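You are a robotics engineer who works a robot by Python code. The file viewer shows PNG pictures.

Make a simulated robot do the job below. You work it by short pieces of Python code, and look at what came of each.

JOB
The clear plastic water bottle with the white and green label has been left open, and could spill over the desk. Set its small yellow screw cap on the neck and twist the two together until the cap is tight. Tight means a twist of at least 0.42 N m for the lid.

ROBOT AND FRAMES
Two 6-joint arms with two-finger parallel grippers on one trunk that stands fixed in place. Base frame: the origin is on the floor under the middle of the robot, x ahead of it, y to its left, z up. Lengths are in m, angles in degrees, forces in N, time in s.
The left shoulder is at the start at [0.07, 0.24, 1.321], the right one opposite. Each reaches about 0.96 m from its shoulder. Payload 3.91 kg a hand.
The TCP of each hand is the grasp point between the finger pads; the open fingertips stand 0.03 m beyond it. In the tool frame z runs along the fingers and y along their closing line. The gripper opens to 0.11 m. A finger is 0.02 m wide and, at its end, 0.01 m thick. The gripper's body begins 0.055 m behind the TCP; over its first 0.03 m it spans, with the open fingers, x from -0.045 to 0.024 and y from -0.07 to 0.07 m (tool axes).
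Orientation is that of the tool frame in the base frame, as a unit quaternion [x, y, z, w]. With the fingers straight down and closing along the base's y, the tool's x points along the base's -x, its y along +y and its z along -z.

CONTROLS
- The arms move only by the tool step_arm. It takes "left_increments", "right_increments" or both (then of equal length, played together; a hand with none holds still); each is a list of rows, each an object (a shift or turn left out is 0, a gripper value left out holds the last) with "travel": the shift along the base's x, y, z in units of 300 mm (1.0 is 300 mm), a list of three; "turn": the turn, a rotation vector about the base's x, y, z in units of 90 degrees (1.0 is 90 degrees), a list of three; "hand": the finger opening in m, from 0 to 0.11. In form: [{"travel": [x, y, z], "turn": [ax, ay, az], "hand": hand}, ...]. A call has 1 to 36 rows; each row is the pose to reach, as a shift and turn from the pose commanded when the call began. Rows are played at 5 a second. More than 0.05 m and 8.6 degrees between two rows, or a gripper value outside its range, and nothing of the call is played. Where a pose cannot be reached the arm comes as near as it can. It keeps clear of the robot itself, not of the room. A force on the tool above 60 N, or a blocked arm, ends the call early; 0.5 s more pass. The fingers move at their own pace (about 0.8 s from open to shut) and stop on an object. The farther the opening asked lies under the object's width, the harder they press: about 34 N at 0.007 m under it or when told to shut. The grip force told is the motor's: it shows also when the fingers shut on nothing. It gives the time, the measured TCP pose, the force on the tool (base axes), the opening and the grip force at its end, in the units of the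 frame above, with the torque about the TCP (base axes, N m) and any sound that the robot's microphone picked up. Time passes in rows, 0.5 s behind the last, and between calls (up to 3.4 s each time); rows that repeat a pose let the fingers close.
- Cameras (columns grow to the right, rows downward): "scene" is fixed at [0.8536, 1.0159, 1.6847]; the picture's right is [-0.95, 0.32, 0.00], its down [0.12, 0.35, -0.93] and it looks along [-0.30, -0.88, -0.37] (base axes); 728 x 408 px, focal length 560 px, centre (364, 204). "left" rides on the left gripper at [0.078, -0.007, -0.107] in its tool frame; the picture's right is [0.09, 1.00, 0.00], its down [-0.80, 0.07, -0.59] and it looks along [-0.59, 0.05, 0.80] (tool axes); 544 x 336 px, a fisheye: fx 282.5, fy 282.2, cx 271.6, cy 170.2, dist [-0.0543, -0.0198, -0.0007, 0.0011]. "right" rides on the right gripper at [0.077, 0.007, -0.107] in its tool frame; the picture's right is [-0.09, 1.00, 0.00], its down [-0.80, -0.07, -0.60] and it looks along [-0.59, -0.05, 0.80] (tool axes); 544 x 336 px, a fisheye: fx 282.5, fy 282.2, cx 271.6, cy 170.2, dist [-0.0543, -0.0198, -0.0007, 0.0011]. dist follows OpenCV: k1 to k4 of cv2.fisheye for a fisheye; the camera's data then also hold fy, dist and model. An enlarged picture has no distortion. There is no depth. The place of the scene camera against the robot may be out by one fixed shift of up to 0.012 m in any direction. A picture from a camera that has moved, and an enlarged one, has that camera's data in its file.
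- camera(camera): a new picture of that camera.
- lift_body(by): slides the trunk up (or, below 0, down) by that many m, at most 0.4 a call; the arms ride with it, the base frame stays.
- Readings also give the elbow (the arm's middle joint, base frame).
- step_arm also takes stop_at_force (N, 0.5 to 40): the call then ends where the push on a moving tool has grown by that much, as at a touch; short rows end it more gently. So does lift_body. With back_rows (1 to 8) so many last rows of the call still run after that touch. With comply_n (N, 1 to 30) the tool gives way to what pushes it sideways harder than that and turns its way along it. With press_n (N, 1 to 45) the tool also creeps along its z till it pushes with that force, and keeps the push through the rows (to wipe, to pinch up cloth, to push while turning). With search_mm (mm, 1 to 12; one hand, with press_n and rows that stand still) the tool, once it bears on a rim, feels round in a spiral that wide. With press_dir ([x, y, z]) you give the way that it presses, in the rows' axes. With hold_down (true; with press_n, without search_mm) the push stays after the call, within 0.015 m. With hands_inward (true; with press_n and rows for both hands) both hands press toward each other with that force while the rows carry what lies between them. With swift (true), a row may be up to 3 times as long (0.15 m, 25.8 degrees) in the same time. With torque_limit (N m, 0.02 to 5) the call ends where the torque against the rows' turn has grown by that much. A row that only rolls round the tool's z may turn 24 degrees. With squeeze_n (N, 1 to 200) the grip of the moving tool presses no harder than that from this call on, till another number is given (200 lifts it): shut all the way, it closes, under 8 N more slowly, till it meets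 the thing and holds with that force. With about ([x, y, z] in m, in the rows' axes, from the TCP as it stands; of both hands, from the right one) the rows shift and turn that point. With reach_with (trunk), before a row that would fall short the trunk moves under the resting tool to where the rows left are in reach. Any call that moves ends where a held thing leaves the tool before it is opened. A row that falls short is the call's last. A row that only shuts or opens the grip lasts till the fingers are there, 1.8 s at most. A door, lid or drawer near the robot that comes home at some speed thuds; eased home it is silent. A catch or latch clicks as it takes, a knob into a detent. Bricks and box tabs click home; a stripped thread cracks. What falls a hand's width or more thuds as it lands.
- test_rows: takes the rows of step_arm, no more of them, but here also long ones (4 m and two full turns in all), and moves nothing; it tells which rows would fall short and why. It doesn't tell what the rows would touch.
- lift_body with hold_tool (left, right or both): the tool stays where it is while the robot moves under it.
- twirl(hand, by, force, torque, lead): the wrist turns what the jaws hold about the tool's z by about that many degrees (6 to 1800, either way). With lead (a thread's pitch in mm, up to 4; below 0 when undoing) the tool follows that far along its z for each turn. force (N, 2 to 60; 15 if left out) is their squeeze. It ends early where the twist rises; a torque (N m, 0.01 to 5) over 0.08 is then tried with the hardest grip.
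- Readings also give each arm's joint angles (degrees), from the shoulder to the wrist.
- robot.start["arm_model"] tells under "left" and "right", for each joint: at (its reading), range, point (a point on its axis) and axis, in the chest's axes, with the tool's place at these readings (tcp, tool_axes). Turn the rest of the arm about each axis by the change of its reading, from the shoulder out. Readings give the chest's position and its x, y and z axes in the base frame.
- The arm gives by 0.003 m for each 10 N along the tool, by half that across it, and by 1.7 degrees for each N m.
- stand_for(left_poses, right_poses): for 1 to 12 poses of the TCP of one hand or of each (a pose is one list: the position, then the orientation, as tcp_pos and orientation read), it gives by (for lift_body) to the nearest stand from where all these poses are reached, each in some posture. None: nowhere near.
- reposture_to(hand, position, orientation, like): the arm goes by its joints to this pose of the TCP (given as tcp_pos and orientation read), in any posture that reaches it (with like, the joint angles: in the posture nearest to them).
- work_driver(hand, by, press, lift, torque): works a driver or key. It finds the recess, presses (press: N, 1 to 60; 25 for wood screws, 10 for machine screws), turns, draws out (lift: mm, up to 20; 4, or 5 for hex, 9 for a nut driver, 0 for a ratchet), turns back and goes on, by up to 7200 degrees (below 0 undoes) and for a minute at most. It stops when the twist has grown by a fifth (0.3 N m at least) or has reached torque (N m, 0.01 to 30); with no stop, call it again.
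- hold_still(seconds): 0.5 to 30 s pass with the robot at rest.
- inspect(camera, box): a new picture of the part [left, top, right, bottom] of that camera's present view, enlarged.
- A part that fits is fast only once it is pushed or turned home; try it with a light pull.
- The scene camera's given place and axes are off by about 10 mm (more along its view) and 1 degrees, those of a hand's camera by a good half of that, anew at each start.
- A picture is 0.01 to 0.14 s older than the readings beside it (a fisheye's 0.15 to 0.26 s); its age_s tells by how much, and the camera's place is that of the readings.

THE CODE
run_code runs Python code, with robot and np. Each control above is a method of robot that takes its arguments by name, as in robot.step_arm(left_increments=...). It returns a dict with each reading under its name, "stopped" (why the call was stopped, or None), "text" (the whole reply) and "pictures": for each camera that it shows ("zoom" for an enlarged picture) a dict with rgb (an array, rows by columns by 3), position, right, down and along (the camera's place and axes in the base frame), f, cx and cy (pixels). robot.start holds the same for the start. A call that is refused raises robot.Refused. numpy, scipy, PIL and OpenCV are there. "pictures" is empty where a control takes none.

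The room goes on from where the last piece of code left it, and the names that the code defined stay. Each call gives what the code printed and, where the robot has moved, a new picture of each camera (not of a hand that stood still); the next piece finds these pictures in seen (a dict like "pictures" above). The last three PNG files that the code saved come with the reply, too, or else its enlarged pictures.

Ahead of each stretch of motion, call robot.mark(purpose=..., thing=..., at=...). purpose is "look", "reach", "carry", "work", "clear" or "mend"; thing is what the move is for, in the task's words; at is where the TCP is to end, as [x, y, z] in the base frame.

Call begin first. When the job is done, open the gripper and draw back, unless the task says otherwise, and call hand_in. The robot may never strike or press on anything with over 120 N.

Request:
begin()

```text
The code runs in /workdir/runs/start0.
clock: 0.0
left_tcp_pos: [0.45, 0.3787, 1.2125]
left_orientation: [0.001, 1.0, 0.0, 0.001]
left_force: [-0.1, 0.1, 0.4]
left_ft_torque: [0.01, 0.0, -0.01]
left_finger_gap: 0.1107
left_finger_force: 0.1
left_joint angles: [-17.3, 144.2, 0.0, 122.0, 131.6, -48.4, 24.5]
left_elbow: [0.1911, 0.4823, 1.6324]
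right_tcp_pos: [0.3448, -0.4395, 1.2877]
right_orientation: [0.0, 1.0, 0.001, -0.001]
right_force: [0.3, -0.2, 0.1]
right_ft_torque: [-0.01, 0.01, -0.01]
right_finger_gap: 0.11
right_finger_force: 0.1
right_joint angles: [25.1, 97.9, 0.0, 128.7, -68.1, 104.6, -140.2]
right_elbow: [0.0645, -0.6463, 1.3789]
trunk travel left (down, up): [-0.816, 0.124]
chest position: [0.0022, -0.0009, 1.3202]
chest axes: [[1.0, -0.0002, -0.0019], [0.0002, 1.0, 0.0005], [0.0019, -0.0005, 1.0]]
at 0 s; pictures: scene, right, left
```

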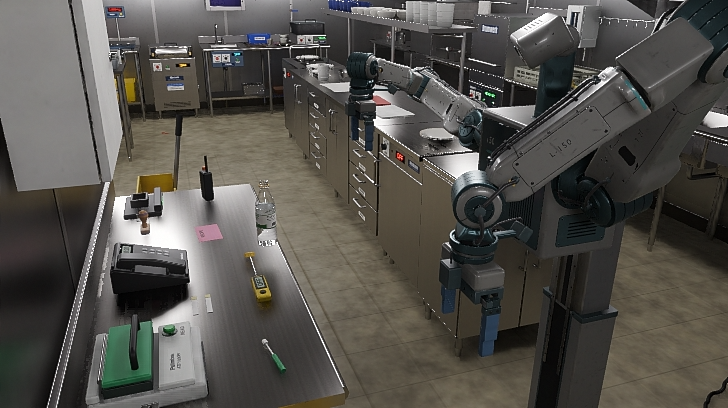

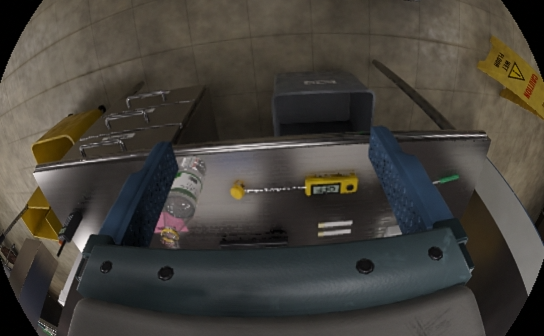

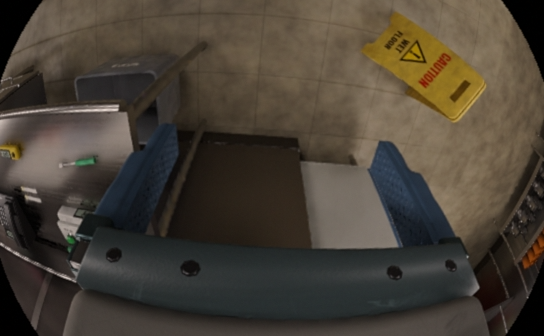

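```python
import pickle
from PIL import Image
print(robot.start.keys())
for k,v in robot.start['pictures'].items():
    print(k,{a:(b if a!='rgb' else b.shape) for a,b in v.items()})
print(robot.start['arm_model'])
r=robot.inspect(camera='scene',box=[200,165,320,285])
z1=r['pictures']['zoom'];print({a:(b if a!='rgb' else b.shape) for a,b in z1.items()})
r=robot.inspect(camera='right',box=[140,140,280,260])
z2=r['pictures']['zoom'];print({a:(b if a!='rgb' else b.shape) for a,b in z2.items()})
r=robot.inspect(camera='scene',box=[80,140,360,408])
z3=r['pictures']['zoom']
```

```text
dict_keys(['stopped', 'text', 'clock', 'left_tcp_pos', 'left_orientation', 'left_force', 'left_ft_torque', 'left_finger_gap', 'left_finger_force', 'left_joint angles', 'left_elbow', 'right_tcp_pos', 'right_orientation', 'right_force', 'right_ft_torque', 'right_finger_gap', 'right_finger_force', 'right_joint angles', 'right_elbow', 'trunk travel left (down, up)', 'chest position', 'chest axes', 'pictures', 'arm_model'])
scene {'position': array([0.8536, 1.0159, 1.6847]), 'right': array([-0.9474,  0.3202,  0.    ]), 'down': array([ 0.119 ,  0.352 , -0.9284]), 'along': array([-0.2973, -0.8795, -0.3716]), 'f': 560.5, 'cx': 364.0, 'cy': 204.0, 'age_s': 0.082, 'rgb': (408, 728, 3)}
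right {'position': array([ 0.2694, -0.4324,  1.3949]), 'right': array([9.100e-02, 9.959e-01, 1.000e-04]), 'down': array([ 0.801 , -0.0732,  0.5941]), 'along': array([ 0.5916, -0.054 , -0.8044]), 'f': 282.5, 'cx': 271.6, 'cy': 170.2, 'fy': 282.2, 'dist': array([-0.0543, -0.0198, -0.0007,  0.0011]), 'model': 'fisheye', 'age_s': 0.239, 'rgb': (336, 544, 3)}
left {'position': array([0.3731, 0.3711, 1.3199]), 'right': array([-0.0878,  0.9961,  0.    ]), 'down': array([0.7992, 0.0704, 0.5969]), 'along': array([ 0.5946,  0.0523, -0.8023]), 'f': 282.5, 'cx': 271.6, 'cy': 170.2, 'fy': 282.2, 'dist': array([-0.0543, -0.0198, -0.0007,  0.0011]), 'model': 'fisheye', 'age_s': 0.212, 'rgb': (336, 544, 3)}
{'left': {'at': [-17.28, 144.15, 0.0, 121.97, 131.64, -48.37, 24.53], 'range': [[-66.0, 170.0], [-23.0, 147.0], [0.0, 0.0], [2.0, 144.0], [-164.0, 164.0], [-115.0, 115.0], [-172.0, 172.0]], 'point': [[0.0675, 0.1665, 0.0007], [0.0675, 0.2407, 0.0007], [0.0969, 0.3128, 0.0959], [0.1847, 0.481, 0.3122], [0.2777, 0.4551, 0.2461], [0.4451, 0.3791, 0.0845], [0.4454, 0.3791, 0.0295]], 'axis': [[0.0, -1.0, 0.0005], [0.9554, -0.0002, -0.2952], [0.0, 0.0, 0.0], [-0.1729, 0.8103, -0.5599], [-0.6838, 0.3104, 0.6604], [-0.4149, -0.9098, -0.0019], [-0.0055, 0.0004, 1.0]], 'slides': [False, False, False, False, False, False, False], 'tcp': [0.4461, 0.3791, -0.1055], 'tool_axes': [[-1.0, -0.0003, -0.0055], [-0.0003, 1.0, -0.0004], [0.0055, -0.0004, -1.0]]}, 'right': {'at': [25.09, 97.89, 0.0, 128.7, -68.06, 104.64, -140.2], 'range': [[-66.0, 170.0], [-23.0, 147.0], [0.0, 0.0], [2.0, 144.0], [-164.0, 164.0], [-115.0, 115.0], [-172.0, 172.0]], 'point': [[0.0675, -0.1651, 0.0009], [0.0675, -0.2393, 0.0009], [0.0603, -0.3611, 0.0163], [0.0617, -0.6454, 0.0606], [0.1576, -0.5895, 0.0971], [0.3394, -0.4378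, 0.1594], [0.3396, -0.4379, 0.1044]], 'axis': [[0.0, -1.0, 0.0005], [-0.9048, -0.0002, -0.4258], [0.0, 0.0, 0.0], [-0.4218, 0.1377, 0.8962], [0.7427, 0.6195, 0.2544], [-0.6401, 0.7683, -0.0023], [0.0028, -0.0007, -1.0]], 'slides': [False, False, False, False, False, False, False], 'tcp': [0.3399, -0.438, -0.0306], 'tool_axes': [[-1.0, 0.0001, -0.0028], [0.0001, 1.0, -0.0007], [0.0028, -0.0007, -1.0]]}}
{'position': array([0.8536, 1.0159, 1.6847]), 'right': array([-0.9474,  0.3202,  0.    ]), 'down': array([ 0.119 ,  0.352 , -0.9284]), 'along': array([-0.2973, -0.8795, -0.3716]), 'f': 1905.7, 'cx': 717.6, 'cy': 132.6, 'age_s': 0.082, 'rgb': (408, 728, 3)}
{'position': array([ 0.2694, -0.4324,  1.3949]), 'right': array([9.100e-02, 9.959e-01, 1.000e-04]), 'down': array([ 0.801 , -0.0732,  0.5941]), 'along': array([ 0.5916, -0.054 , -0.8044]), 'f': 959.1, 'cx': 514.0, 'cy': 152.7, 'age_s': 0.239, 'rgb': (544, 544, 3)}
at 0 s; pictures: 002_zoom.png, 003_zoom.png, 004_zoom.png
```

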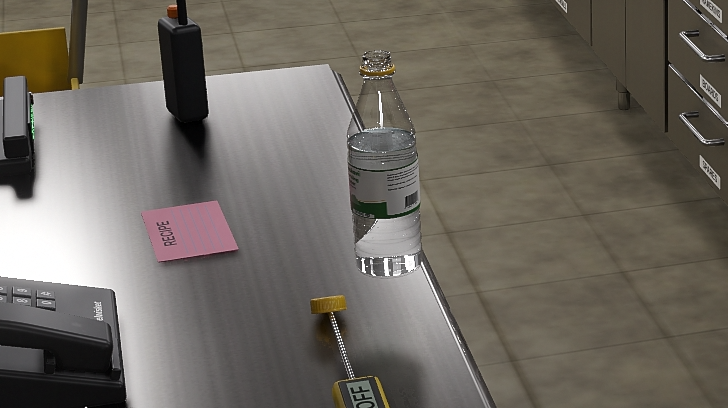

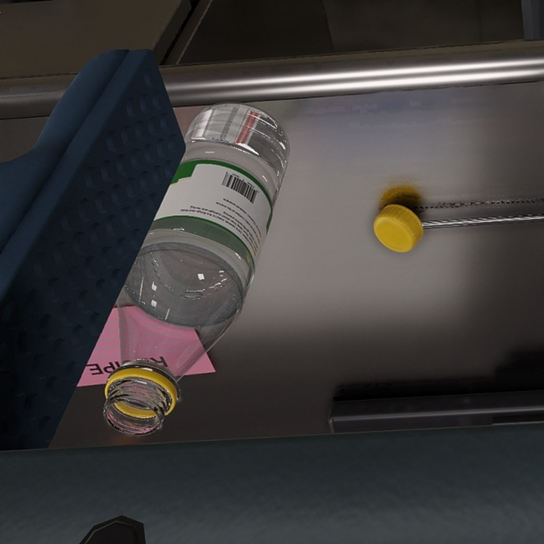

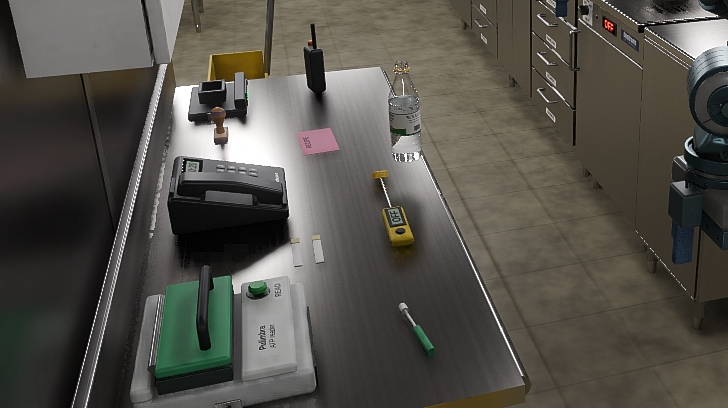

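```python
import cv2
from scipy.spatial.transform import Rotation as Rot
def ray(p,u,v):
    if p.get('model')=='fisheye':
        K=np.array([[p['f'],0,p['cx']],[0,p['fy'],p['cy']],[0,0,1]])
        x,y=cv2.fisheye.undistortPoints(np.array([[[u,v]]],float),K,np.array(p['dist'],float))[0,0]
    else:
        x,y=(u-p['cx'])/p['f'],(v-p['cy'])/p['f']
    d=x*np.array(p['right'])+y*np.array(p['down'])+np.array(p['along'])
    return np.array(p['position']),d/np.linalg.norm(d)
def proj(p,X):
    d=np.array(X,float)-p['position']
    c=np.array([d@p['right'],d@p['down'],d@p['along']])
    if p.get('model')=='fisheye':
        K=np.array([[p['f'],0,p['cx']],[0,p['fy'],p['cy']],[0,0,1]])
        return cv2.fisheye.projectPoints(c.reshape(1,1,3),np.zeros(3),np.zeros(3),K,np.array(p['dist'],float))[0][0,0]
    return np.array([p['cx']+p['f']*c[0]/c[2],p['cy']+p['f']*c[1]/c[2]])
def tri(*rs):
    A=np.zeros((3,3));b=np.zeros(3)
    for o,d in rs:
        M=np.eye(3)-np.outer(d,d);A+=M;b+=M@o
    X=np.linalg.solve(A,b)
    return X,[np.linalg.norm(np.cross(X-o,d)) for o,d in rs]
def onz(r,z):
    o,d=r;return o+d*(z-o[2])/d[2]
np.set_printoptions(precision=4,suppress=True)
print('neck top',tri(ray(z1,376.5,55),ray(z2,133,414)))
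print('cap top',tri(ray(z1,328,299),ray(z2,396,233)))
print('note corner',tri(ray(z1,238,249),ray(z2,85,305)))
print('note corner2',tri(ray(z1,158,262),ray(z2,216,372)))
a=robot.inspect(camera='scene',box=[230,235,290,275])['pictures']['zoom']
b=robot.inspect(camera='right',box=[218,168,268,218])['pictures']['zoom']
c=robot.inspect(camera='scene',box=[235,172,295,252])['pictures']['zoom']
```

```text
neck top (array([ 0.6221, -0.6464,  1.1016]), [np.float64(0.0003123692458785144), np.float64(0.00031236924587792274)])
cap top (array([ 0.6919, -0.5521,  0.9061]), [np.float64(0.0026070236788035828), np.float64(0.002607023678803628)])
note corner (array([ 0.7599, -0.8022,  0.866 ]), [np.float64(0.01165041782140651), np.float64(0.011650417821406632)])
note corner2 (array([ 0.8333, -0.7196,  0.8901]), [np.float64(0.0002496718620133706), np.float64(0.00024967186201342297)])
at 0 s; pictures: 005_zoom.png, 006_zoom.png, 007_zoom.png
```

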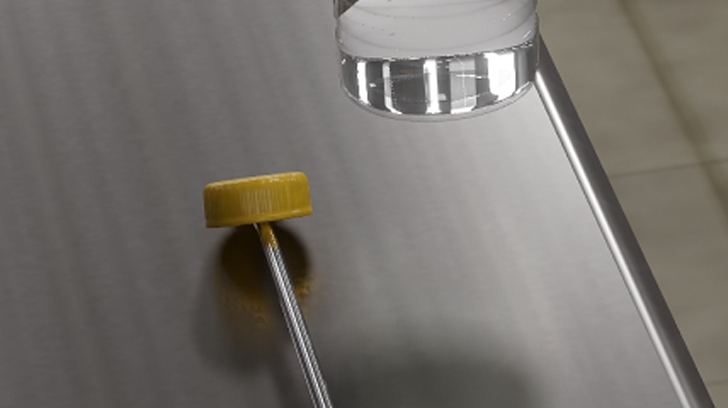

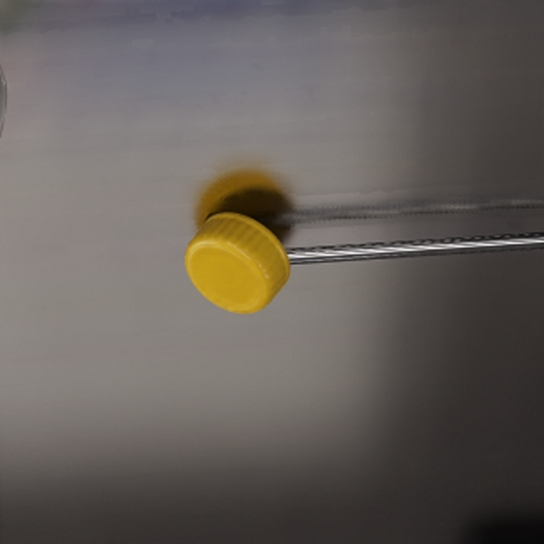

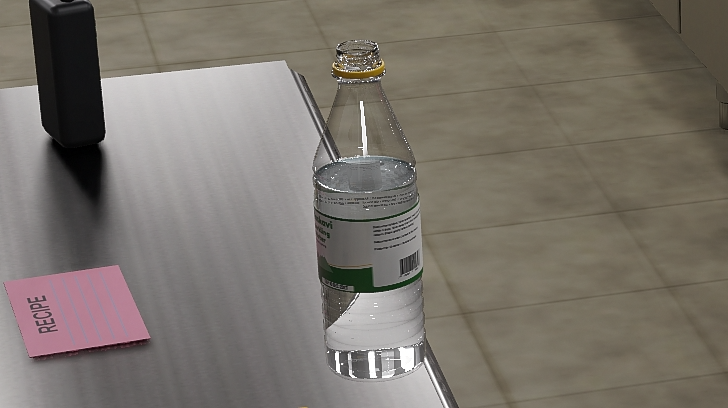

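```python
S0=robot.start['pictures']
def ortho(p,z,xr=(0.4,1.2),yr=(-1.3,0.3),res=0.002):
    xs=np.arange(xr[1],xr[0],-res);ys=np.arange(yr[1],yr[0],-res)
    X,Y=np.meshgrid(xs,ys,indexing='ij')
    P=np.stack([X,Y,np.full_like(X,z)],-1)-p['position']
    cx_,cy_,cz=P@p['right'],P@p['down'],P@p['along']
    if p.get('model')=='fisheye':
        r=np.hypot(cx_,cy_);th=np.arctan2(r,cz);k=p['dist']
        td=th*(1+k[0]*th**2+k[1]*th**4+k[2]*th**6+k[3]*th**8)
        u=p['cx']+p['f']*td*cx_/r;v=p['cy']+p['fy']*td*cy_/r
    else:
        u=p['cx']+p['f']*cx_/cz;v=p['cy']+p['f']*cy_/cz
    im=cv2.remap(np.ascontiguousarray(p['rgb']),u.astype('f4'),v.astype('f4'),cv2.INTER_LINEAR)
    for x in np.arange(np.ceil(xr[0]*10)/10,xr[1],0.1):
        i=int(round((xr[1]-x)/res));cv2.line(im,(0,i),(im.shape[1],i),(0,255,255),1);cv2.putText(im,'%.1f'%x,(0,i-2),0,0.35,(255,255,0))
    for y in np.arange(np.ceil(yr[0]*10)/10,yr[1],0.1):
        j=int(round((yr[1]-y)/res));cv2.line(im,(j,0),(j,im.shape[0]),(0,255,255),1);cv2.putText(im,'%.1f'%y,(j+1,10),0,0.35,(255,255,0))
    return im
Image.fromarray(np.vstack([ortho(z3,0.89),ortho(S0['right'],0.89),ortho(S0['left'],0.89)])).save('ortho.png')
g1=robot.inspect(camera='scene',box=[410,160,560,370])['pictures']['zoom']
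g2=robot.inspect(camera='scene',box=[320,45,480,160])['pictures']['zoom']
Image.fromarray(g1['rgb']).save('g1.png');Image.fromarray(g2['rgb']).save('g2.png')
```

```text
at 0 s; pictures: ortho.png, g1.png, g2.png
```

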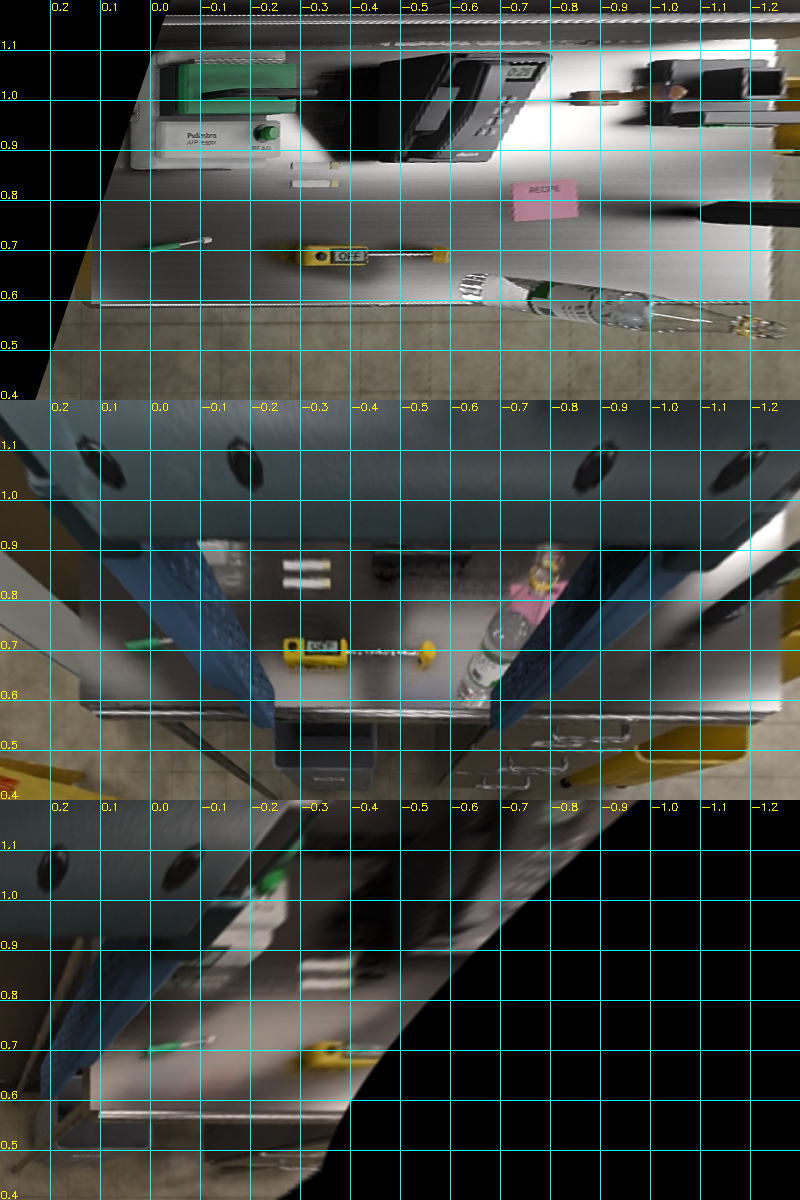

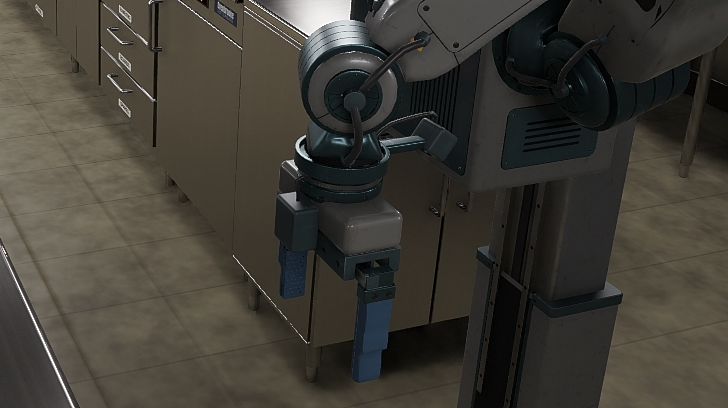

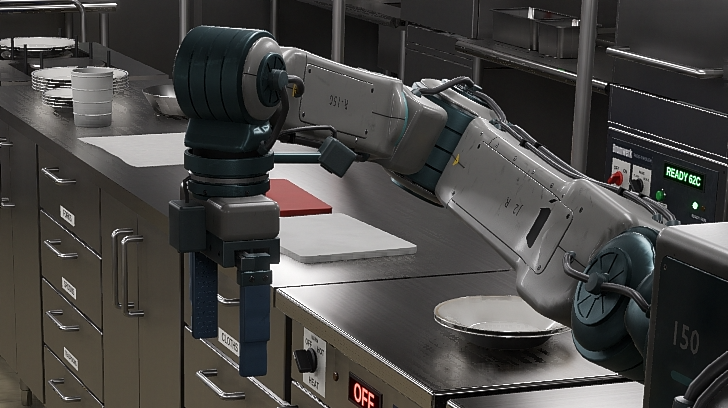

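```python
from scipy.optimize import least_squares
from scipy.spatial import ConvexHull
for p,X,uv in [(g1,(0.45,0.4437,1.1825),(369.5,380)),(g1,(0.45,0.3237,1.1825),(294,297)),(g2,(0.3448,-0.3745,1.2577),(254.5,375.5)),(g2,(0.3448,-0.4945,1.2577),(207,337))]:
    print(proj(p,X),uv)
def projN(p,X):
    d=X-p['position'];z=d@p['along']
    return np.stack([p['cx']+p['f']*(d@p['right'])/z,p['cy']+p['f']*(d@p['down'])/z],-1)
def circ(c,n,r,N=90):
    n=n/np.linalg.norm(n);e=np.cross(n,[1,0.01,0]);e/=np.linalg.norm(e);f=np.cross(n,e)
    t=np.linspace(0,2*np.pi,N,endpoint=False)
    return c+r*(np.outer(np.cos(t),e)+np.outer(np.sin(t),f))
def big(p,box,s=4,name='big.png',grid=20):
    im=cv2.resize(p['rgb'][box[1]:box[3],box[0]:box[2]],None,fx=s,fy=s,interpolation=cv2.INTER_CUBIC)
    Image.fromarray(im).save(name)
big(a,(190,160,330,240),6,'a.png');big(b,(170,195,310,325),6,'b.png')
n1=robot.inspect(camera='scene',box=[244,175,284,197])['pictures']['zoom']
n2=robot.inspect(camera='right',box=[152,220,188,256])['pictures']['zoom']
im=np.zeros((544,728+544,3),'u1');im[:408,:728]=n1['rgb'];im[:,728:]=n2['rgb'];Image.fromarray(im).save('n.png')
print(n1['f'],n2['f'],a['f'],b['f'])
```

```text
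[396.6715 376.9996] (369.5, 380)
[320.0922 293.1453] (294, 297)
[284.081  364.9107] (254.5, 375.5)
[234.3666 326.4742] (207, 337)
8967.8 2029.4 5717.0 2029.4
at 0 s; pictures: a.png, b.png, n.png
```

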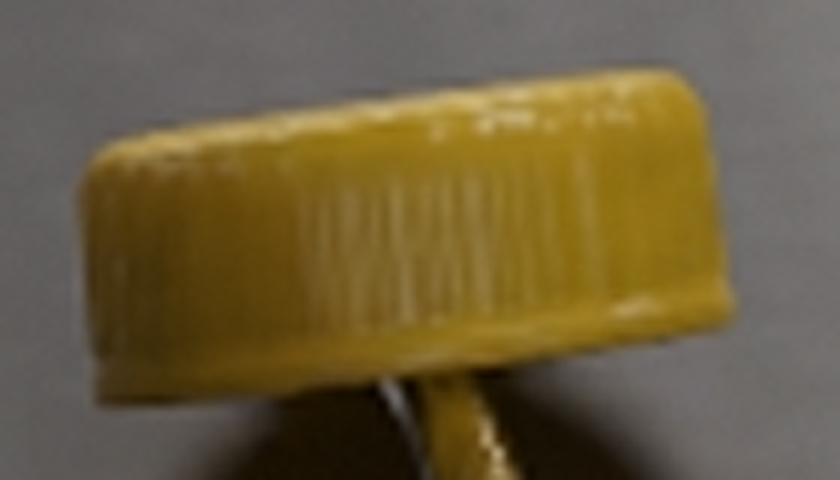

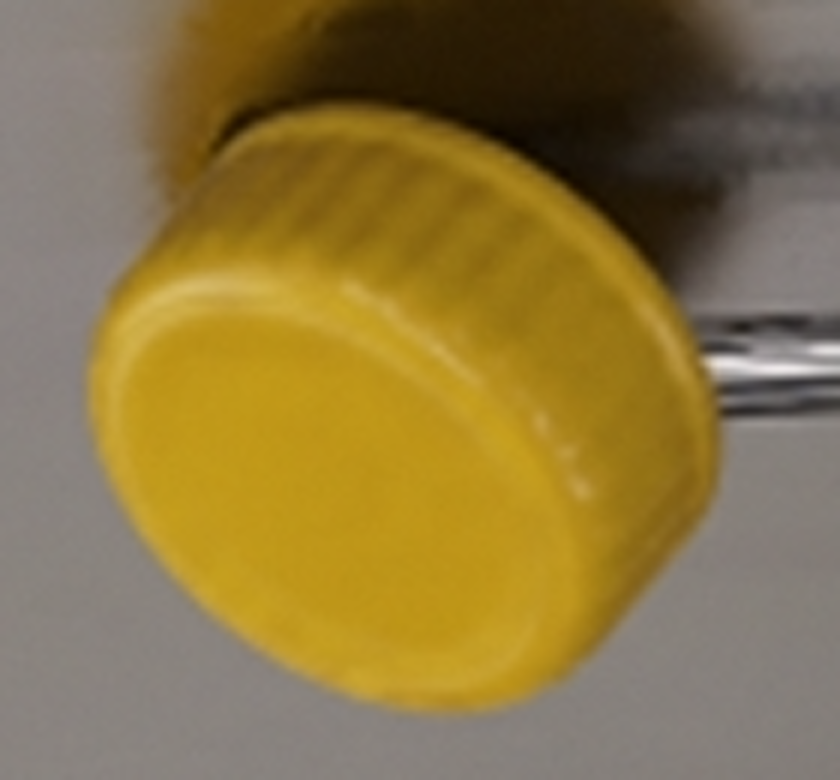

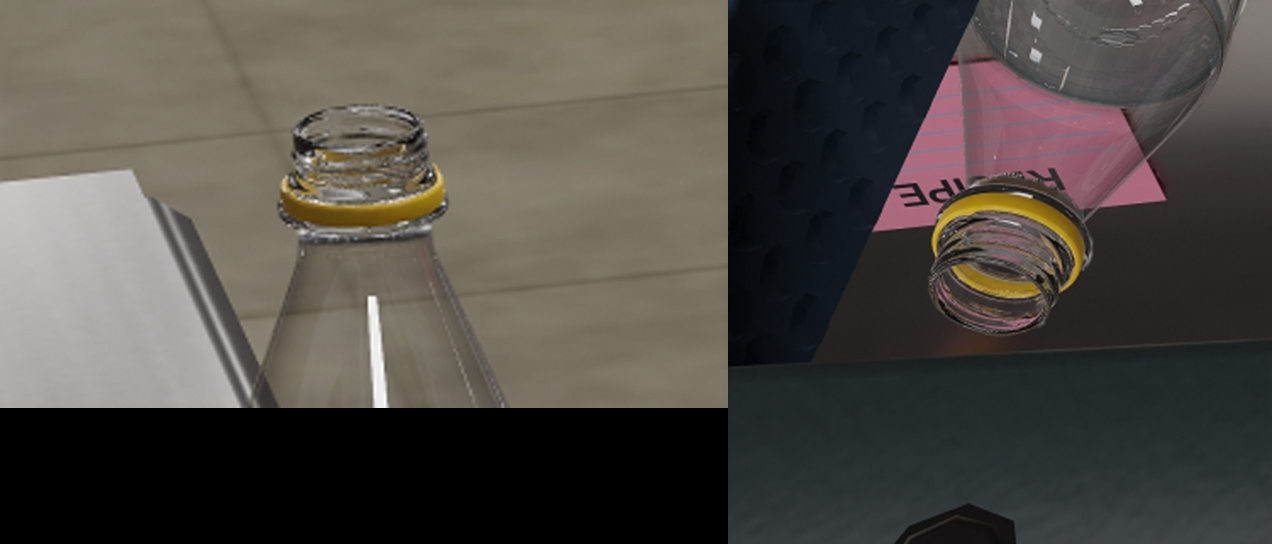

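```python
def insp(cam,box): return robot.inspect(camera=cam,box=[int(round(x)) for x in box])['pictures']['zoom']
s1=insp('scene',[170,265,360,408]); r1=insp('right',[290,110,500,250]); l1=insp('left',[0,90,140,220])
```

```text
at 0 s; pictures: 012_zoom.png, 013_zoom.png, 014_zoom.png
```

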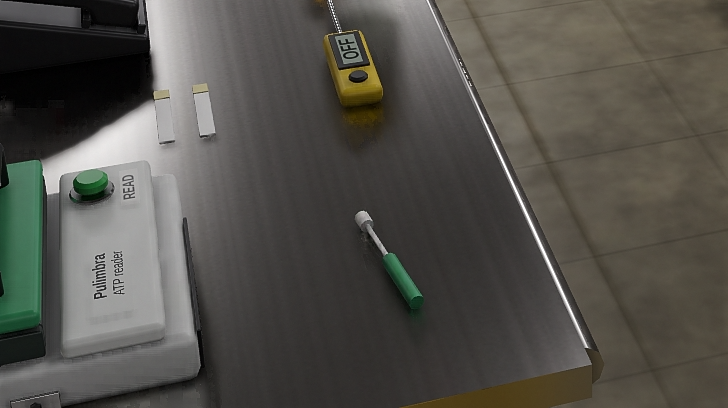

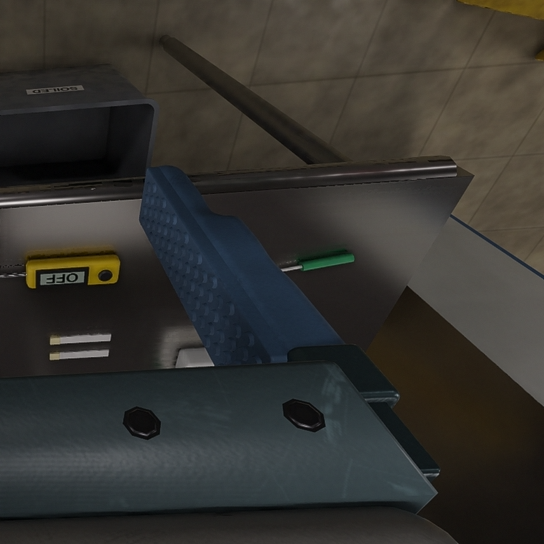

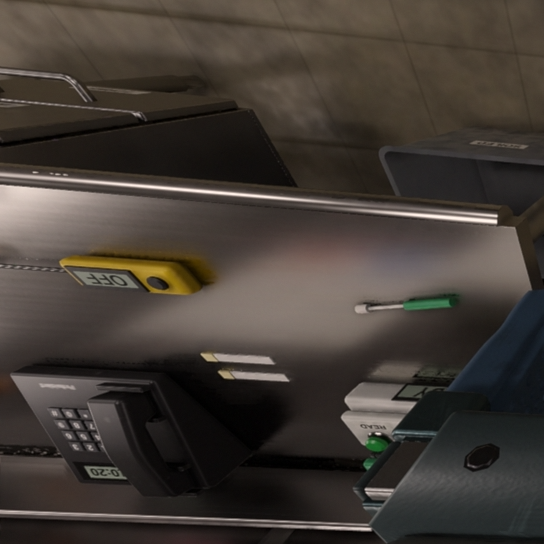

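```python
fr=insp('right',[100,100,460,260]); fl=insp('left',[90,100,450,260])
st=robot.start
def T(st,h): return np.array(st[h+'_tcp_pos']),Rot.from_quat(st[h+'_orientation']).as_matrix()
def draw_fingers(p,st,h,gap,s=2):
    t,R=T(st,h);im=cv2.resize(p['rgb'],None,fx=s,fy=s,interpolation=cv2.INTER_CUBIC)
    im=(255*(im/255.)**0.6).astype('u1')
    for sg in (-1,1):
        P=np.array([[-.01,sg*gap/2,-.03],[-.01,sg*gap/2,.03],[.01,sg*gap/2,.03],[.01,sg*(gap/2+.01),.03],[.01,sg*gap/2,.03],[.01,sg*gap/2,-.03]])
        uv=np.array([proj(p,t+R@x) for x in P])*s
        cv2.polylines(im,[uv.round().astype('i4')],False,(255,0,0),1)
    return im
Image.fromarray(np.vstack([draw_fingers(fr,st,'right',.11),draw_fingers(fl,st,'left',.11)])).save('f.png')
```

```text
at 0 s; pictures: none, as the robot has not moved
```

View /workdir/runs/start0/f.png

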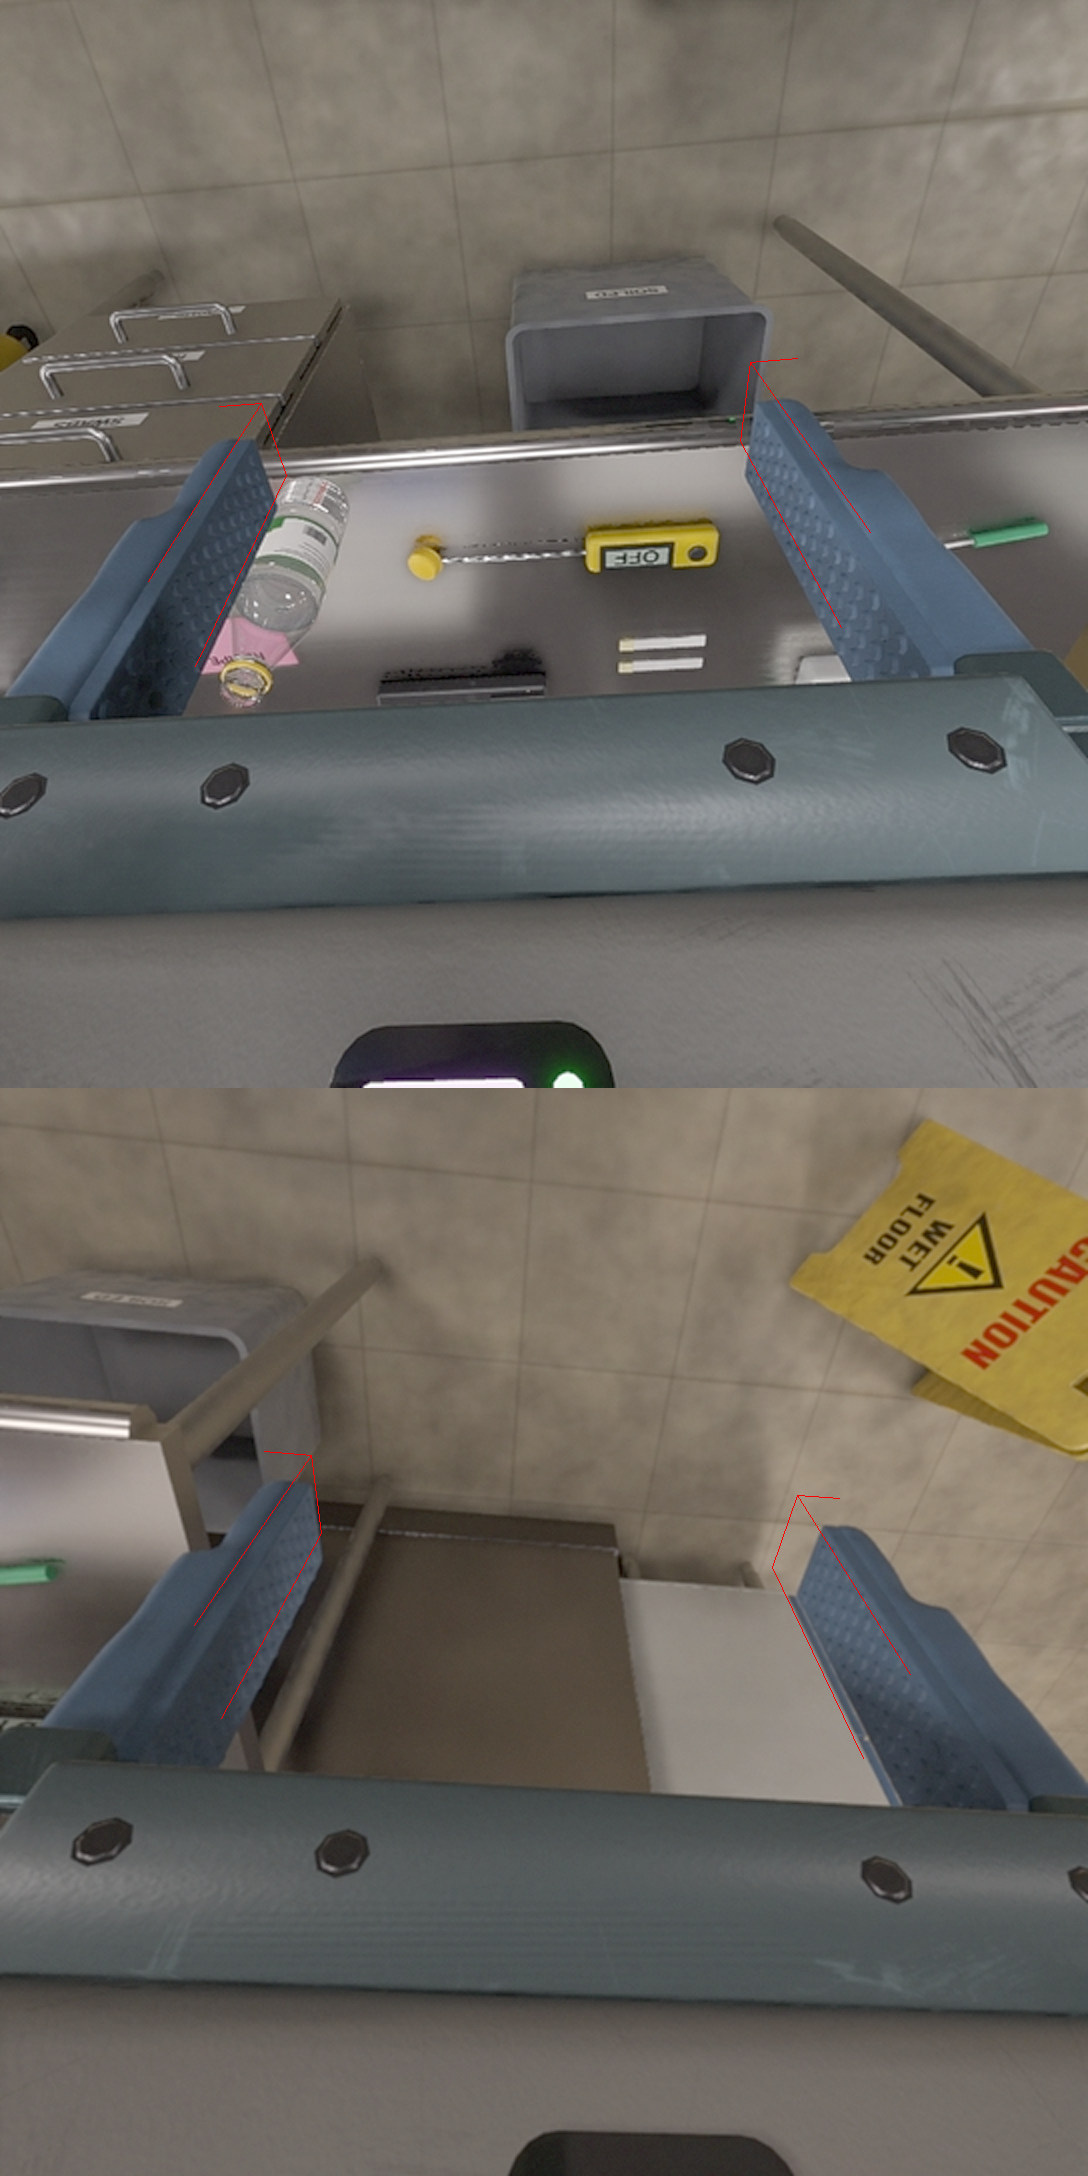

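```python
OBS=[] # (cam, pic, name|fixed fn, uv, sigma)
def meta(p): return {k:v for k,v in p.items() if k!='rgb'}
def ob(cam,p,name,u,v,s=1.5): OBS.append((cam,meta(p),name,np.array([u,v],float),s))
def fing(st,h,sg,xw,out=0,gap=None):
    t,R=T(st,h);g=st[h+'_finger_gap'] if gap is None else gap
    return lambda G:t+R@np.array([xw*G[1],sg*(g/2+out),G[0]])
for n,u,v in [('Ay',200,88),('Aw',208,135),('By',161.5,94.5),('Bw',167,141.5),('tb',358,75),('sh',363,218),('sg',416,302),('dc',591,365)]: ob('scene',s1,n,u,v)
for n,u,v in [('Ay',55,341),('Aw',111,337.5),('By',54,356),('Bw',108.5,353),('tb',105.5,275.5),('sg',354,258),('dc',474,176)]: ob('right',r1,n,u,v)
for n,u,v in [('Ay',209,357),('Aw',272,361),('By',226,375),('Bw',286.5,378),('tb',156,284),('sh',362,308),('sg',455,301),('dc',514,226)]: ob('left',l1,n,u,v)
ob('scene',n1,'neck',359,127,3);ob('right',n2,'neck',263,289,3)
ob('scene',n1,'ring',363,190,3);ob('right',n2,'ring',280,246,3)
ob('scene',a,'cap',190+392/6,160+125/6,2);ob('right',b,'cap',170+332/6,195+500/6,2)
ob('scene',c,'note',30,357,2);ob('right',n2,'note',1166-728,200,4)
ob('scene',g1,fing(st,'left',1,0,.008),369.5,380,2);ob('scene',g1,fing(st,'left',-1,0),294,297,2)
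ob('scene',g2,fing(st,'right',1,0,.008),254.5,375.5,2);ob('scene',g2,fing(st,'right',-1,0),207,337,2)
ob('right',z2,fing(st,'right',-1,1),153,51,4);ob('right',z2,fing(st,'right',-1,-1),186,146,4)
ob('right',r1,fing(st,'right',1,1),146,167,2);ob('right',r1,fing(st,'right',1,-1),139,217,2)
for sg,xw,u,v in [(-1,1,309,1484),(-1,-1,324,1556),(1,1,823,1526),(1,-1,796,1595)]: ob('left',fl,fing(st,'left',sg,xw),u/2,(v-1088)/2,1.5)
CAL={k:np.zeros(6) for k in ('scene','right','left')};PTS={};GEO=np.array([.027,.01])
def cor(cam,p,cal=None):
    c=(cal or CAL)[cam];R=np.stack([p['right'],p['down'],p['along']],1)
    R2=R@Rot.from_rotvec(c[3:]).as_matrix();q=dict(p);q['position']=p['position']+R@c[:3]
    q['right'],q['down'],q['along']=R2.T;return q
EXTRA=[lambda P,G:[(P[n][2]-P['Ay'][2])/.001 for n in('Aw','By','Bw','dc','note')],lambda P,G:list((P['neck']-P['ring'])[:2]/.0005)]
def BA(verbose=True):
    global CAL,PTS,GEO
    names=sorted({o[2] for o in OBS if isinstance(o[2],str)})
    for n in names:
        if n not in PTS: PTS[n]=tri(*[ray(cor(o[0],o[1]),*o[3]) for o in OBS if o[2]==n])[0]
    def un(x): return {k:x[6*i:6*i+6] for i,k in enumerate(CAL)},x[18:20],{n:x[20+3*i:23+3*i] for i,n in enumerate(names)}
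    def f(x):
        cal,G,P=un(x);r=[]
        for cam,p,n,uv,s in OBS:
            X=P[n] if isinstance(n,str) else n(G)
            r+=list((proj(cor(cam,p,cal),X)-uv)/s)
        r+=list(cal['scene']/[.012,.012,.02,.015,.015,.015])
        for k in('right','left'): r+=list(cal[k]/[.004,.004,.006,.008,.008,.008])
        r+=[(G[0]-.028)/.003,(G[1]-.01)/.001]
        for e in EXTRA: r+=e(P,G)
        return np.array(r)
    x0=np.concatenate([CAL[k] for k in CAL]+[GEO]+[PTS[n] for n in names])
    s=least_squares(f,x0,loss='soft_l1',x_scale=0.01);CAL,GEO,PTS=un(s.x)
    sd=np.sqrt(np.diag(np.linalg.inv(s.jac.T@s.jac)));c,g,p=un(sd)
    if verbose:
        for k in CAL: print(k,CAL[k],c[k])
        print('geo',GEO,g)
        for n in names: print(n,PTS[n],p[n])
        rr=f(s.x)[:2*len(OBS)].reshape(-1,2)
        print('rms',np.sqrt((rr**2).mean()),[(i,o[0],o[2] if isinstance(o[2],str) else 'f',r_.round(1)) for i,(o,r_) in enumerate(zip(OBS,rr)) if np.abs(r_).max()>1.8])
BA()
```

```text
scene [ 0.0093 -0.0017 -0.006   0.0064  0.0094 -0.0103] [0.0052 0.0058 0.0074 0.0036 0.0036 0.0045]
right [-0.0006 -0.004  -0.0004  0.0078  0.0059 -0.0052] [0.0009 0.0021 0.0028 0.005  0.0048 0.0028]
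left [-0.0041 -0.0035  0.0031  0.0039  0.0068  0.0019] [0.0007 0.0023 0.0028 0.0071 0.0028 0.0034]
geo [0.0249 0.0092] [0.0033 0.0003]
Aw [ 0.8081 -0.2647  0.9032] [0.0032 0.003  0.0048]
Ay [ 0.8084 -0.3488  0.9031] [0.0032 0.0033 0.0048]
Bw [ 0.8432 -0.2653  0.9031] [0.0033 0.0031 0.0048]
By [ 0.8432 -0.3488  0.9032] [0.0033 0.0033 0.0048]
cap [ 0.6681 -0.5447  0.9189] [0.0025 0.0027 0.0046]
dc [0.5711 0.1302 0.9026] [0.0024 0.0022 0.0047]
neck [ 0.5989 -0.6321  1.1135] [0.0017 0.0023 0.0039]
note [ 0.806  -0.7036  0.9028] [0.0031 0.0042 0.0049]
ring [ 0.5989 -0.6321  1.101 ] [0.0017 0.0023 0.0039]
sg [0.6786 0.0319 0.9094] [0.0028 0.0027 0.0048]
sh [ 0.6985 -0.0885  0.9086] [0.0028 0.0039 0.0052]
tb [ 0.6684 -0.2898  0.9253] [0.0026 0.0026 0.0044]
rms 0.4403955083721344 []
at 0 s; pictures: none, as the robot has not moved
```

```python
capsil_a=np.array([(80,200),(86,290),(96,402),(200,401),(320,386),(560,360),(730,324),(722,230),(706,115),(680,74),(600,72),(400,98),(200,130),(100,152)])/6+[190,160]-0.5
capsil_b=np.array([(88,380),(105,305),(170,212),(240,132),(350,101),(470,130),(600,220),(690,345),(720,460),(700,520),(620,620),(545,690),(450,713),(330,690),(200,598),(115,480)])/6+[170,195]-0.5
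def cap_pts(top,n,R,H,ch=0.0015):
    n=n/np.linalg.norm(n)
    prof=[(R-.0003-ch,0),(R-.0003-ch*.3,ch*.3),(R-.0003,ch),(R,H-.0015),(R,H)]
    return np.vstack([circ(top-n*h,n,r) for r,h in prof])
def hull_res(uv,pts):
    E=ConvexHull(uv).equations
    return (pts@E[:,:2].T+E[:,2]).max(1)
def f(x):
    P=cap_pts(x[:3],np.array([x[3],x[4],1]),x[5],x[6])
    return np.r_[hull_res(projN(cor('scene',a),P)+x[7:9],capsil_a),hull_res(projN(cor('right',b),P),capsil_b),x[7:9]*.2]
s=least_squares(f,np.r_[PTS['cap'],0,-.4,.015,.012,0,0],x_scale=[.001]*3+[.03,.03,.001,.001,1,1])
capn=np.array([s.x[3],s.x[4],1]);capn/=np.linalg.norm(capn)
print(s.x,capn,np.degrees(np.arccos(capn[2])),np.abs(s.fun).max())
sc=cor('scene',c);print('bottle dia',104/sc['f']*((PTS['neck']-[0,0,.12]-sc['position'])@sc['along']))
q=cor('scene',n1);d=(PTS['neck']-q['position'])@q['along'];print('neck, ring, flange',np.array([131,163,171])*d/q['f'])
for uv in [(427,0),(500,170),(585,348)]: print('edge',onz(ray(cor('scene',s1),*uv),.903))
print('edge',onz(ray(cor('scene',c),286,61),.903),onz(ray(cor('scene',c),437,405),.903))
for uv in [(325,40),(358,32),(342,104),(383,98)]: print('thermo',onz(ray(cor('scene',s1),*uv),.92 if uv[1]<50 else .905))
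AM=robot.start['arm_model']
def fk(h,q,chest=np.array([0.0022,-0.0009,1.3202])):
    m=AM[h];R=np.eye(3);t=np.zeros(3);pts=[]
    for i in range(7):
        p=np.array(m['point'][i]);pts.append(R@p+t+chest)
        Ri=Rot.from_rotvec(np.array(m['axis'][i])*np.radians(q[i]-m['at'][i])).as_matrix()
        t=t+R@(p-Ri@p);R=R@Ri
    return R@np.array(m['tcp'])+t+chest,R@np.array(m['tool_axes']).T,pts
def ik(h,p,R,q0,chest=np.array([0.0022,-0.0009,1.3202])):
    def f(q):
        pp,RR,_=fk(h,q,chest);return np.r_[pp-p,0.3*Rot.from_matrix(RR@R.T).as_rotvec(),q[2]]
    s=least_squares(f,np.array(q0,float));return s.x,np.abs(s.fun).max()
def Rz(d): return Rot.from_euler('z',d,degrees=True).as_matrix()
DOWN=np.diag([-1.,1,-1])
def tiltR(n): 
    ax=np.cross([0,0,1],n);return Rot.from_rotvec(ax/np.linalg.norm(ax)*np.arccos(n[2])).as_matrix()
def side(az,pitch=0): return Rz(az)@Rot.from_euler('y',-(90-pitch),degrees=True).as_matrix()@DOWN
for dz in (0,-.1,-.15):
    ch=np.array([0.0022,-0.0009,1.3202+dz]);print('dz',dz)
    q=st['right_joint angles']
    for nm,p,R in [('neck',[.599,-.632,1.125],DOWN),('mid',[.62,-.19,1.125],DOWN),('mid up',[.62,-.19,1.18],DOWN),('cap',PTS['cap']+capn*.016,tiltR(capn)@Rz(-90)@DOWN)]:
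        q,e=ik('right',np.array(p),R,q,ch);print(nm,q.round(0),round(e,4),fk('right',q,ch)[2][3])
    for az,pi in [(0,0),(-30,0),(-30,15),(-45,15)]:
        q,e=ik('left',np.array([.62,-.19,.99]),side(az,pi),st['left_joint angles'],ch);print('L',az,pi,q.round(0),round(e,4),fk('left',q,ch)[2][3])
```

```text
[ 0.6683 -0.5449  0.9189  0.0074 -0.4503  0.0157  0.0126  0.4342 -1.6334] [ 0.0067 -0.4106  0.9118] 24.247180427924523 1.2537375743887083
bottle dia 0.06494020955807693
neck, ring, flange [0.0254 0.0316 0.0332]
edge [ 0.569  -0.4602  0.903 ]
edge [ 0.5731 -0.1308  0.903 ]
edge [0.5701 0.1124 0.903 ]
edge [ 0.5698 -1.2216  0.903 ] [ 0.5736 -0.5573  0.903 ]
thermo [ 0.6866 -0.3757  0.92  ]
thermo [ 0.6534 -0.382   0.92  ]
thermo [ 0.6863 -0.2773  0.905 ]
thermo [ 0.6485 -0.2763  0.905 ]
dz 0
neck [ -50.  136.    0.   69.  -33.   57. -198.] 0.0 [ 0.3052 -0.5275  1.4958]
mid [ -47.  187.   -0.   95.    8.   39. -181.] 0.0 [ 0.3804 -0.1887  1.5843]
mid up [ -42.  187.   -0.   94.    8.   44. -181.] 0.0 [ 0.3538 -0.189   1.613 ]
cap [ -91.  147.    0.   35.   22.   70. -133.] 0.0 [ 0.4138 -0.4629  1.2988]
L 0 0 [  1. 308.   0.  71. 363.  18. -55.] 0.0 [ 0.0947 -0.0825  1.0679]
L -30 0 [-83. 224.   0.  82. 194.  76.   1.] 0.0 [ 0.3642 -0.0459  1.3354]
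L -30 15 [-74. 228.   0.  87. 196.  58.   8.] 0.0 [ 0.3366 -0.0671  1.3763]
L -45 15 [-76. 222.   0.  87. 173.  62.  12.] 0.0 [ 0.371  -0.033   1.3785]
dz -0.1
neck [  60.   43.    0.   67. -153.  131. -201.] 0.0 [ 0.3384 -0.5222  1.0915]
mid [  57.   -7.    0.   93. -188.  150. -181.] 0.0 [ 0.4209 -0.1903  1.0145]
mid up [  63.   -7.   -0.   90. -187.  154. -180.] 0.0 [ 0.4426 -0.1922  1.0562]
cap [  53.   35.    0.   46. -135.  113. -107.] 0.0 [ 0.3501 -0.4772  1.0374]
L 0 0 [ -4. 296.  -0.  82. 160. -10. 135.] 0.0 [ 0.0783 -0.1294  1.0417]
L -30 0 [-63. 234.   0.  93. 201.  70.  15.] 0.0 [ 0.2914 -0.0937  1.3112]
L -30 15 [-53. 239.   0.  96. 194.  50.  27.] 0.0 [ 0.2512 -0.1112  1.3322]
L -45 15 [-57. 230.  -0.  96. 173.  60.  27.] 0.0 [ 0.3042 -0.0722  1.348 ]
dz -0.15
neck [  67.   42.    0.   64. -159.  135. -204.] 0.0 [ 0.3585 -0.515   1.0733]
mid [  63.   -7.    0.   91. -367.  207. -360.] 0.0 [ 0.4408 -0.1921  1.0022]
mid up [  69.   -6.   -0.   87. -366.  203. -359.] 0.0 [ 0.4586 -0.1946  1.0477]
cap [  56.   36.   -0.   49. -315.  242. -284.] 0.0 [ 0.3571 -0.4814  1.0044]
L 0 0 [ -6. 288.  -0.  86. 312.   8. -24.] 0.0 [ 0.0755 -0.1501  1.0425]
L -30 0 [-52. 240.   0.  97. 202.  64.  24.] 0.0 [ 0.2436 -0.1153  1.2812]
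L -30 15 [-42. 244.  -0.  99. 190.  46.  40.] 0.0 [ 0.2044 -0.129   1.2907]
L -45 15 [-48. 233.   0.  99. 170.  58.  36.] 0.0 [ 0.2662 -0.0881  1.3205]
at 0 s; pictures: none, as the robot has not moved
```

```python
def rod(a,t):
    K=np.array([[0,-a[2],a[1]],[a[2],0,-a[0]],[-a[1],a[0],0]]);return np.eye(3)+np.sin(t)*K+(1-np.cos(t))*K@K
CH0=np.array([0.0022,-0.0009,1.3202])
def fk(h,q,chest=CH0):
    m=AM[h];R=np.eye(3);t=np.zeros(3);pts=[];axs=[]
    for i in range(7):
        p=np.array(m['point'][i]);ax=np.array(m['axis'][i]);ax=ax/(np.linalg.norm(ax)+1e-12);pts.append(R@p+t+chest);axs.append(R@ax)
        Ri=rod(ax,np.radians(q[i]-m['at'][i]));t=t+R@(p-Ri@p);R=R@Ri
    return R@np.array(m['tcp'])+t+chest,R@np.array(m['tool_axes']).T,np.array(pts),np.array(axs)
def ik(h,p,R,q0,chest=CH0,it=60):
    q=np.array(q0,float)
    for k in range(it):
        pp,RR,P,A=fk(h,q,chest);e=np.r_[p-pp,0.3*Rot.from_matrix(R@RR.T).as_rotvec()]
        if np.abs(e).max()<2e-5:break
        J=np.vstack([np.cross(A,pp-P).T,0.3*A.T])
        dq=np.degrees(np.linalg.solve(J.T@J+1e-5*np.eye(7),J.T@e));q+=dq*min(1,12/np.abs(dq).max())
    return q,np.abs(e).max()
def marg(h,q,n=6):
    r=np.array(AM[h]['range']);m=np.minimum(q-r[:,0],r[:,1]-q);m[2]=99;return m[:n].min()
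ch=CH0+[0,0,.12]
qd=[30,40,0,66,-145,110,-170]
for nm,p,R in [('neck',[.599,-.632,1.128],DOWN),('neck up',[.599,-.632,1.168],DOWN),('neck p',[.599,-.632,1.128],side(-20,70)),('cap',PTS['cap']+capn*.016,tiltR(capn)@Rz(-90)@DOWN),('cap up',PTS['cap']+capn*.1,tiltR(capn)@Rz(-90)@DOWN)]:
    for dz in(.12,.06,0,-.06):
        q,e=ik('right',np.array(p),R,qd,CH0+[0,0,dz]);print(nm,dz,q.round(0),round(e,4))
for x in(.62,.68,.72,.75,.78):
  for y in (-.15,-.19):
    o=[]
    for z in(1.128,1.16):
        q,e=ik('right',np.array([x,y,z]),DOWN,[30,-5,0,66,-175,110,-170],ch);o.append((q.round(0),round(e,3)))
    best=[]
    for az in range(-90,-29,10):
        for pi in(0,15,30):
            q,e=ik('left',np.array([x,y,1.0]),side(az,pi),[30,-15,0,50,90,45,0],ch)
            if e<1e-3: best.append((round(min(q[1]+23,(q[3]-2)/5),1),az,pi,q.round(0)))
    best.sort(key=lambda t:-t[0]);print(x,y,o,best[:1])
```

```text
neck 0.12 [  38.   43.    0.   65. -146.  109. -197.] 0.0
neck 0.06 [  43.   44.    0.   68. -146.  115. -197.] 0.0
neck 0 [  48.   45.    0.   69. -147.  122. -197.] 0.0
neck -0.06 [  55.   44.    0.   68. -150.  128. -199.] 0.0
neck up 0.12 [  41.   44.    0.   67. -145.  113. -197.] 0.0
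neck up 0.06 [  46.   44.    0.   69. -146.  120. -197.] 0.0
neck up 0 [  53.   44.    0.   68. -149.  126. -198.] 0.0
neck up -0.06 [  61.   43.    0.   67. -153.  131. -201.] 0.0
neck p 0.12 [  24.   50.    0.   81. -137.   89. -168.] 0.0
neck p 0.06 [  28.   52.    0.   84. -135.   95. -167.] 0.0
neck p 0 [  35.   53.    0.   85. -135.  102. -167.] 0.0
neck p -0.06 [  42.   53.    0.   84. -136.  109. -168.] 0.0
cap 0.12 [  64.   29.    0.   -5. -146.   78. -132.] 0.0156
cap 0.06 [  55.   31.    0.   19. -142.   92. -121.] 0.0
cap 0 [  51.   33.    0.   35. -138.  102. -114.] 0.0
cap -0.06 [  52.   34.    0.   43. -136.  109. -109.] 0.0
cap up 0.12 [  70.   33.    0.   -5. -149.   84. -131.] 0.0076
cap up 0.06 [  58.   35.    0.   25. -142.  100. -120.] 0.0
cap up 0 [  57.   36.    0.   34. -139.  108. -115.] 0.0
cap up -0.06 [  60.   37.    0.   39. -139.  115. -111.] 0.0
0.62 -0.15 [(array([  35.,  -12.,    0.,   91., -192.,  126., -180.]), np.float64(0.0)), (array([  37.,  -12.,    0.,   92., -193.,  129., -181.]), np.float64(0.0))] [(np.float64(6.2), -90, 0, array([  31.,  -17.,    0.,   42., -102.,   78.,   74.]))]
0.62 -0.19 [(array([  35.,   -7.,    0.,   92., -187.,  127., -180.]), np.float64(0.0)), (array([  37.,   -7.,    0.,   93., -187.,  131., -180.]), np.float64(0.0))] [(np.float64(3.4), -90, 0, array([  33.,  -20.,    0.,   36., -102.,   74.,   71.]))]
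0.68 -0.15 [(array([  42.,  -10.,    0.,   77., -189.,  120., -177.]), np.float64(0.0)), (array([  45.,  -10.,    0.,   78., -189.,  123., -177.]), np.float64(0.0))] [(np.float64(5.7), -90, 15, array([  42.,  -16.,    0.,   30., -114.,   72.,   78.]))]
0.68 -0.19 [(array([  42.,   -6.,    0.,   78., -185.,  120., -179.]), np.float64(0.0)), (array([  45.,   -6.,    0.,   79., -185.,  124., -179.]), np.float64(0.0))] [(np.float64(3.5), -90, 15, array([  48.,  -19.,    0.,   19., -112.,   67.,   73.]))]
0.72 -0.15 [(array([  48.,   -9.,    0.,   66., -187.,  115., -176.]), np.float64(0.0)), (array([  50.,   -9.,    0.,   68., -187.,  118., -176.]), np.float64(0.0))] [(np.float64(5.0), -70, 15, array([  37.,  -18.,    0.,   39., -115.,   54.,   86.]))]
0.72 -0.19 [(array([  48.,   -5.,    0.,   67., -184.,  115., -178.]), np.float64(0.0)), (array([  50.,   -5.,    0.,   69., -184.,  119., -178.]), np.float64(0.0))] [(np.float64(2.3), -70, 15, array([  40.,  -21.,    0.,   32., -113.,   50.,   83.]))]
0.75 -0.15 [(array([  53.,   -8.,    0.,   57., -185.,  110., -175.]), np.float64(0.0)), (array([  55.,   -8.,    0.,   58., -185.,  113., -175.]), np.float64(0.0))] [(np.float64(4.2), -70, 15, array([  46.,  -17.,    0.,   23., -106.,   51.,   77.]))]
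0.75 -0.19 [(array([  53.,   -5.,    0.,   58., -183.,  111., -177.]), np.float64(0.0)), (array([  54.,   -5.,    0.,   60., -183.,  114., -177.]), np.float64(0.0))] [(np.float64(1.6), -70, 30, array([  50.,  -21.,    0.,   21., -130.,   47.,   96.]))]
0.78 -0.15 [(array([  59.,   -8.,    0.,   45., -184.,  104., -174.]), np.float64(0.0)), (array([  60.,   -8.,    0.,   47., -184.,  108., -174.]), np.float64(0.0))] [(np.float64(3.5), -60, 30, array([  48.,  -20.,    0.,   27., -134.,   42.,  104.]))]
0.78 -0.19 [(array([  58.,   -4.,    0.,   47., -182.,  105., -177.]), np.float64(0.0)), (array([  60.,   -4.,    0.,   49., -182.,  109., -177.]), np.float64(0.0))] [(np.float64(0.6), -50, 15, array([ 47., -22.,   0.,  18., -97.,  26.,  72.]))]
at 0 s; pictures: none, as the robot has not moved
```

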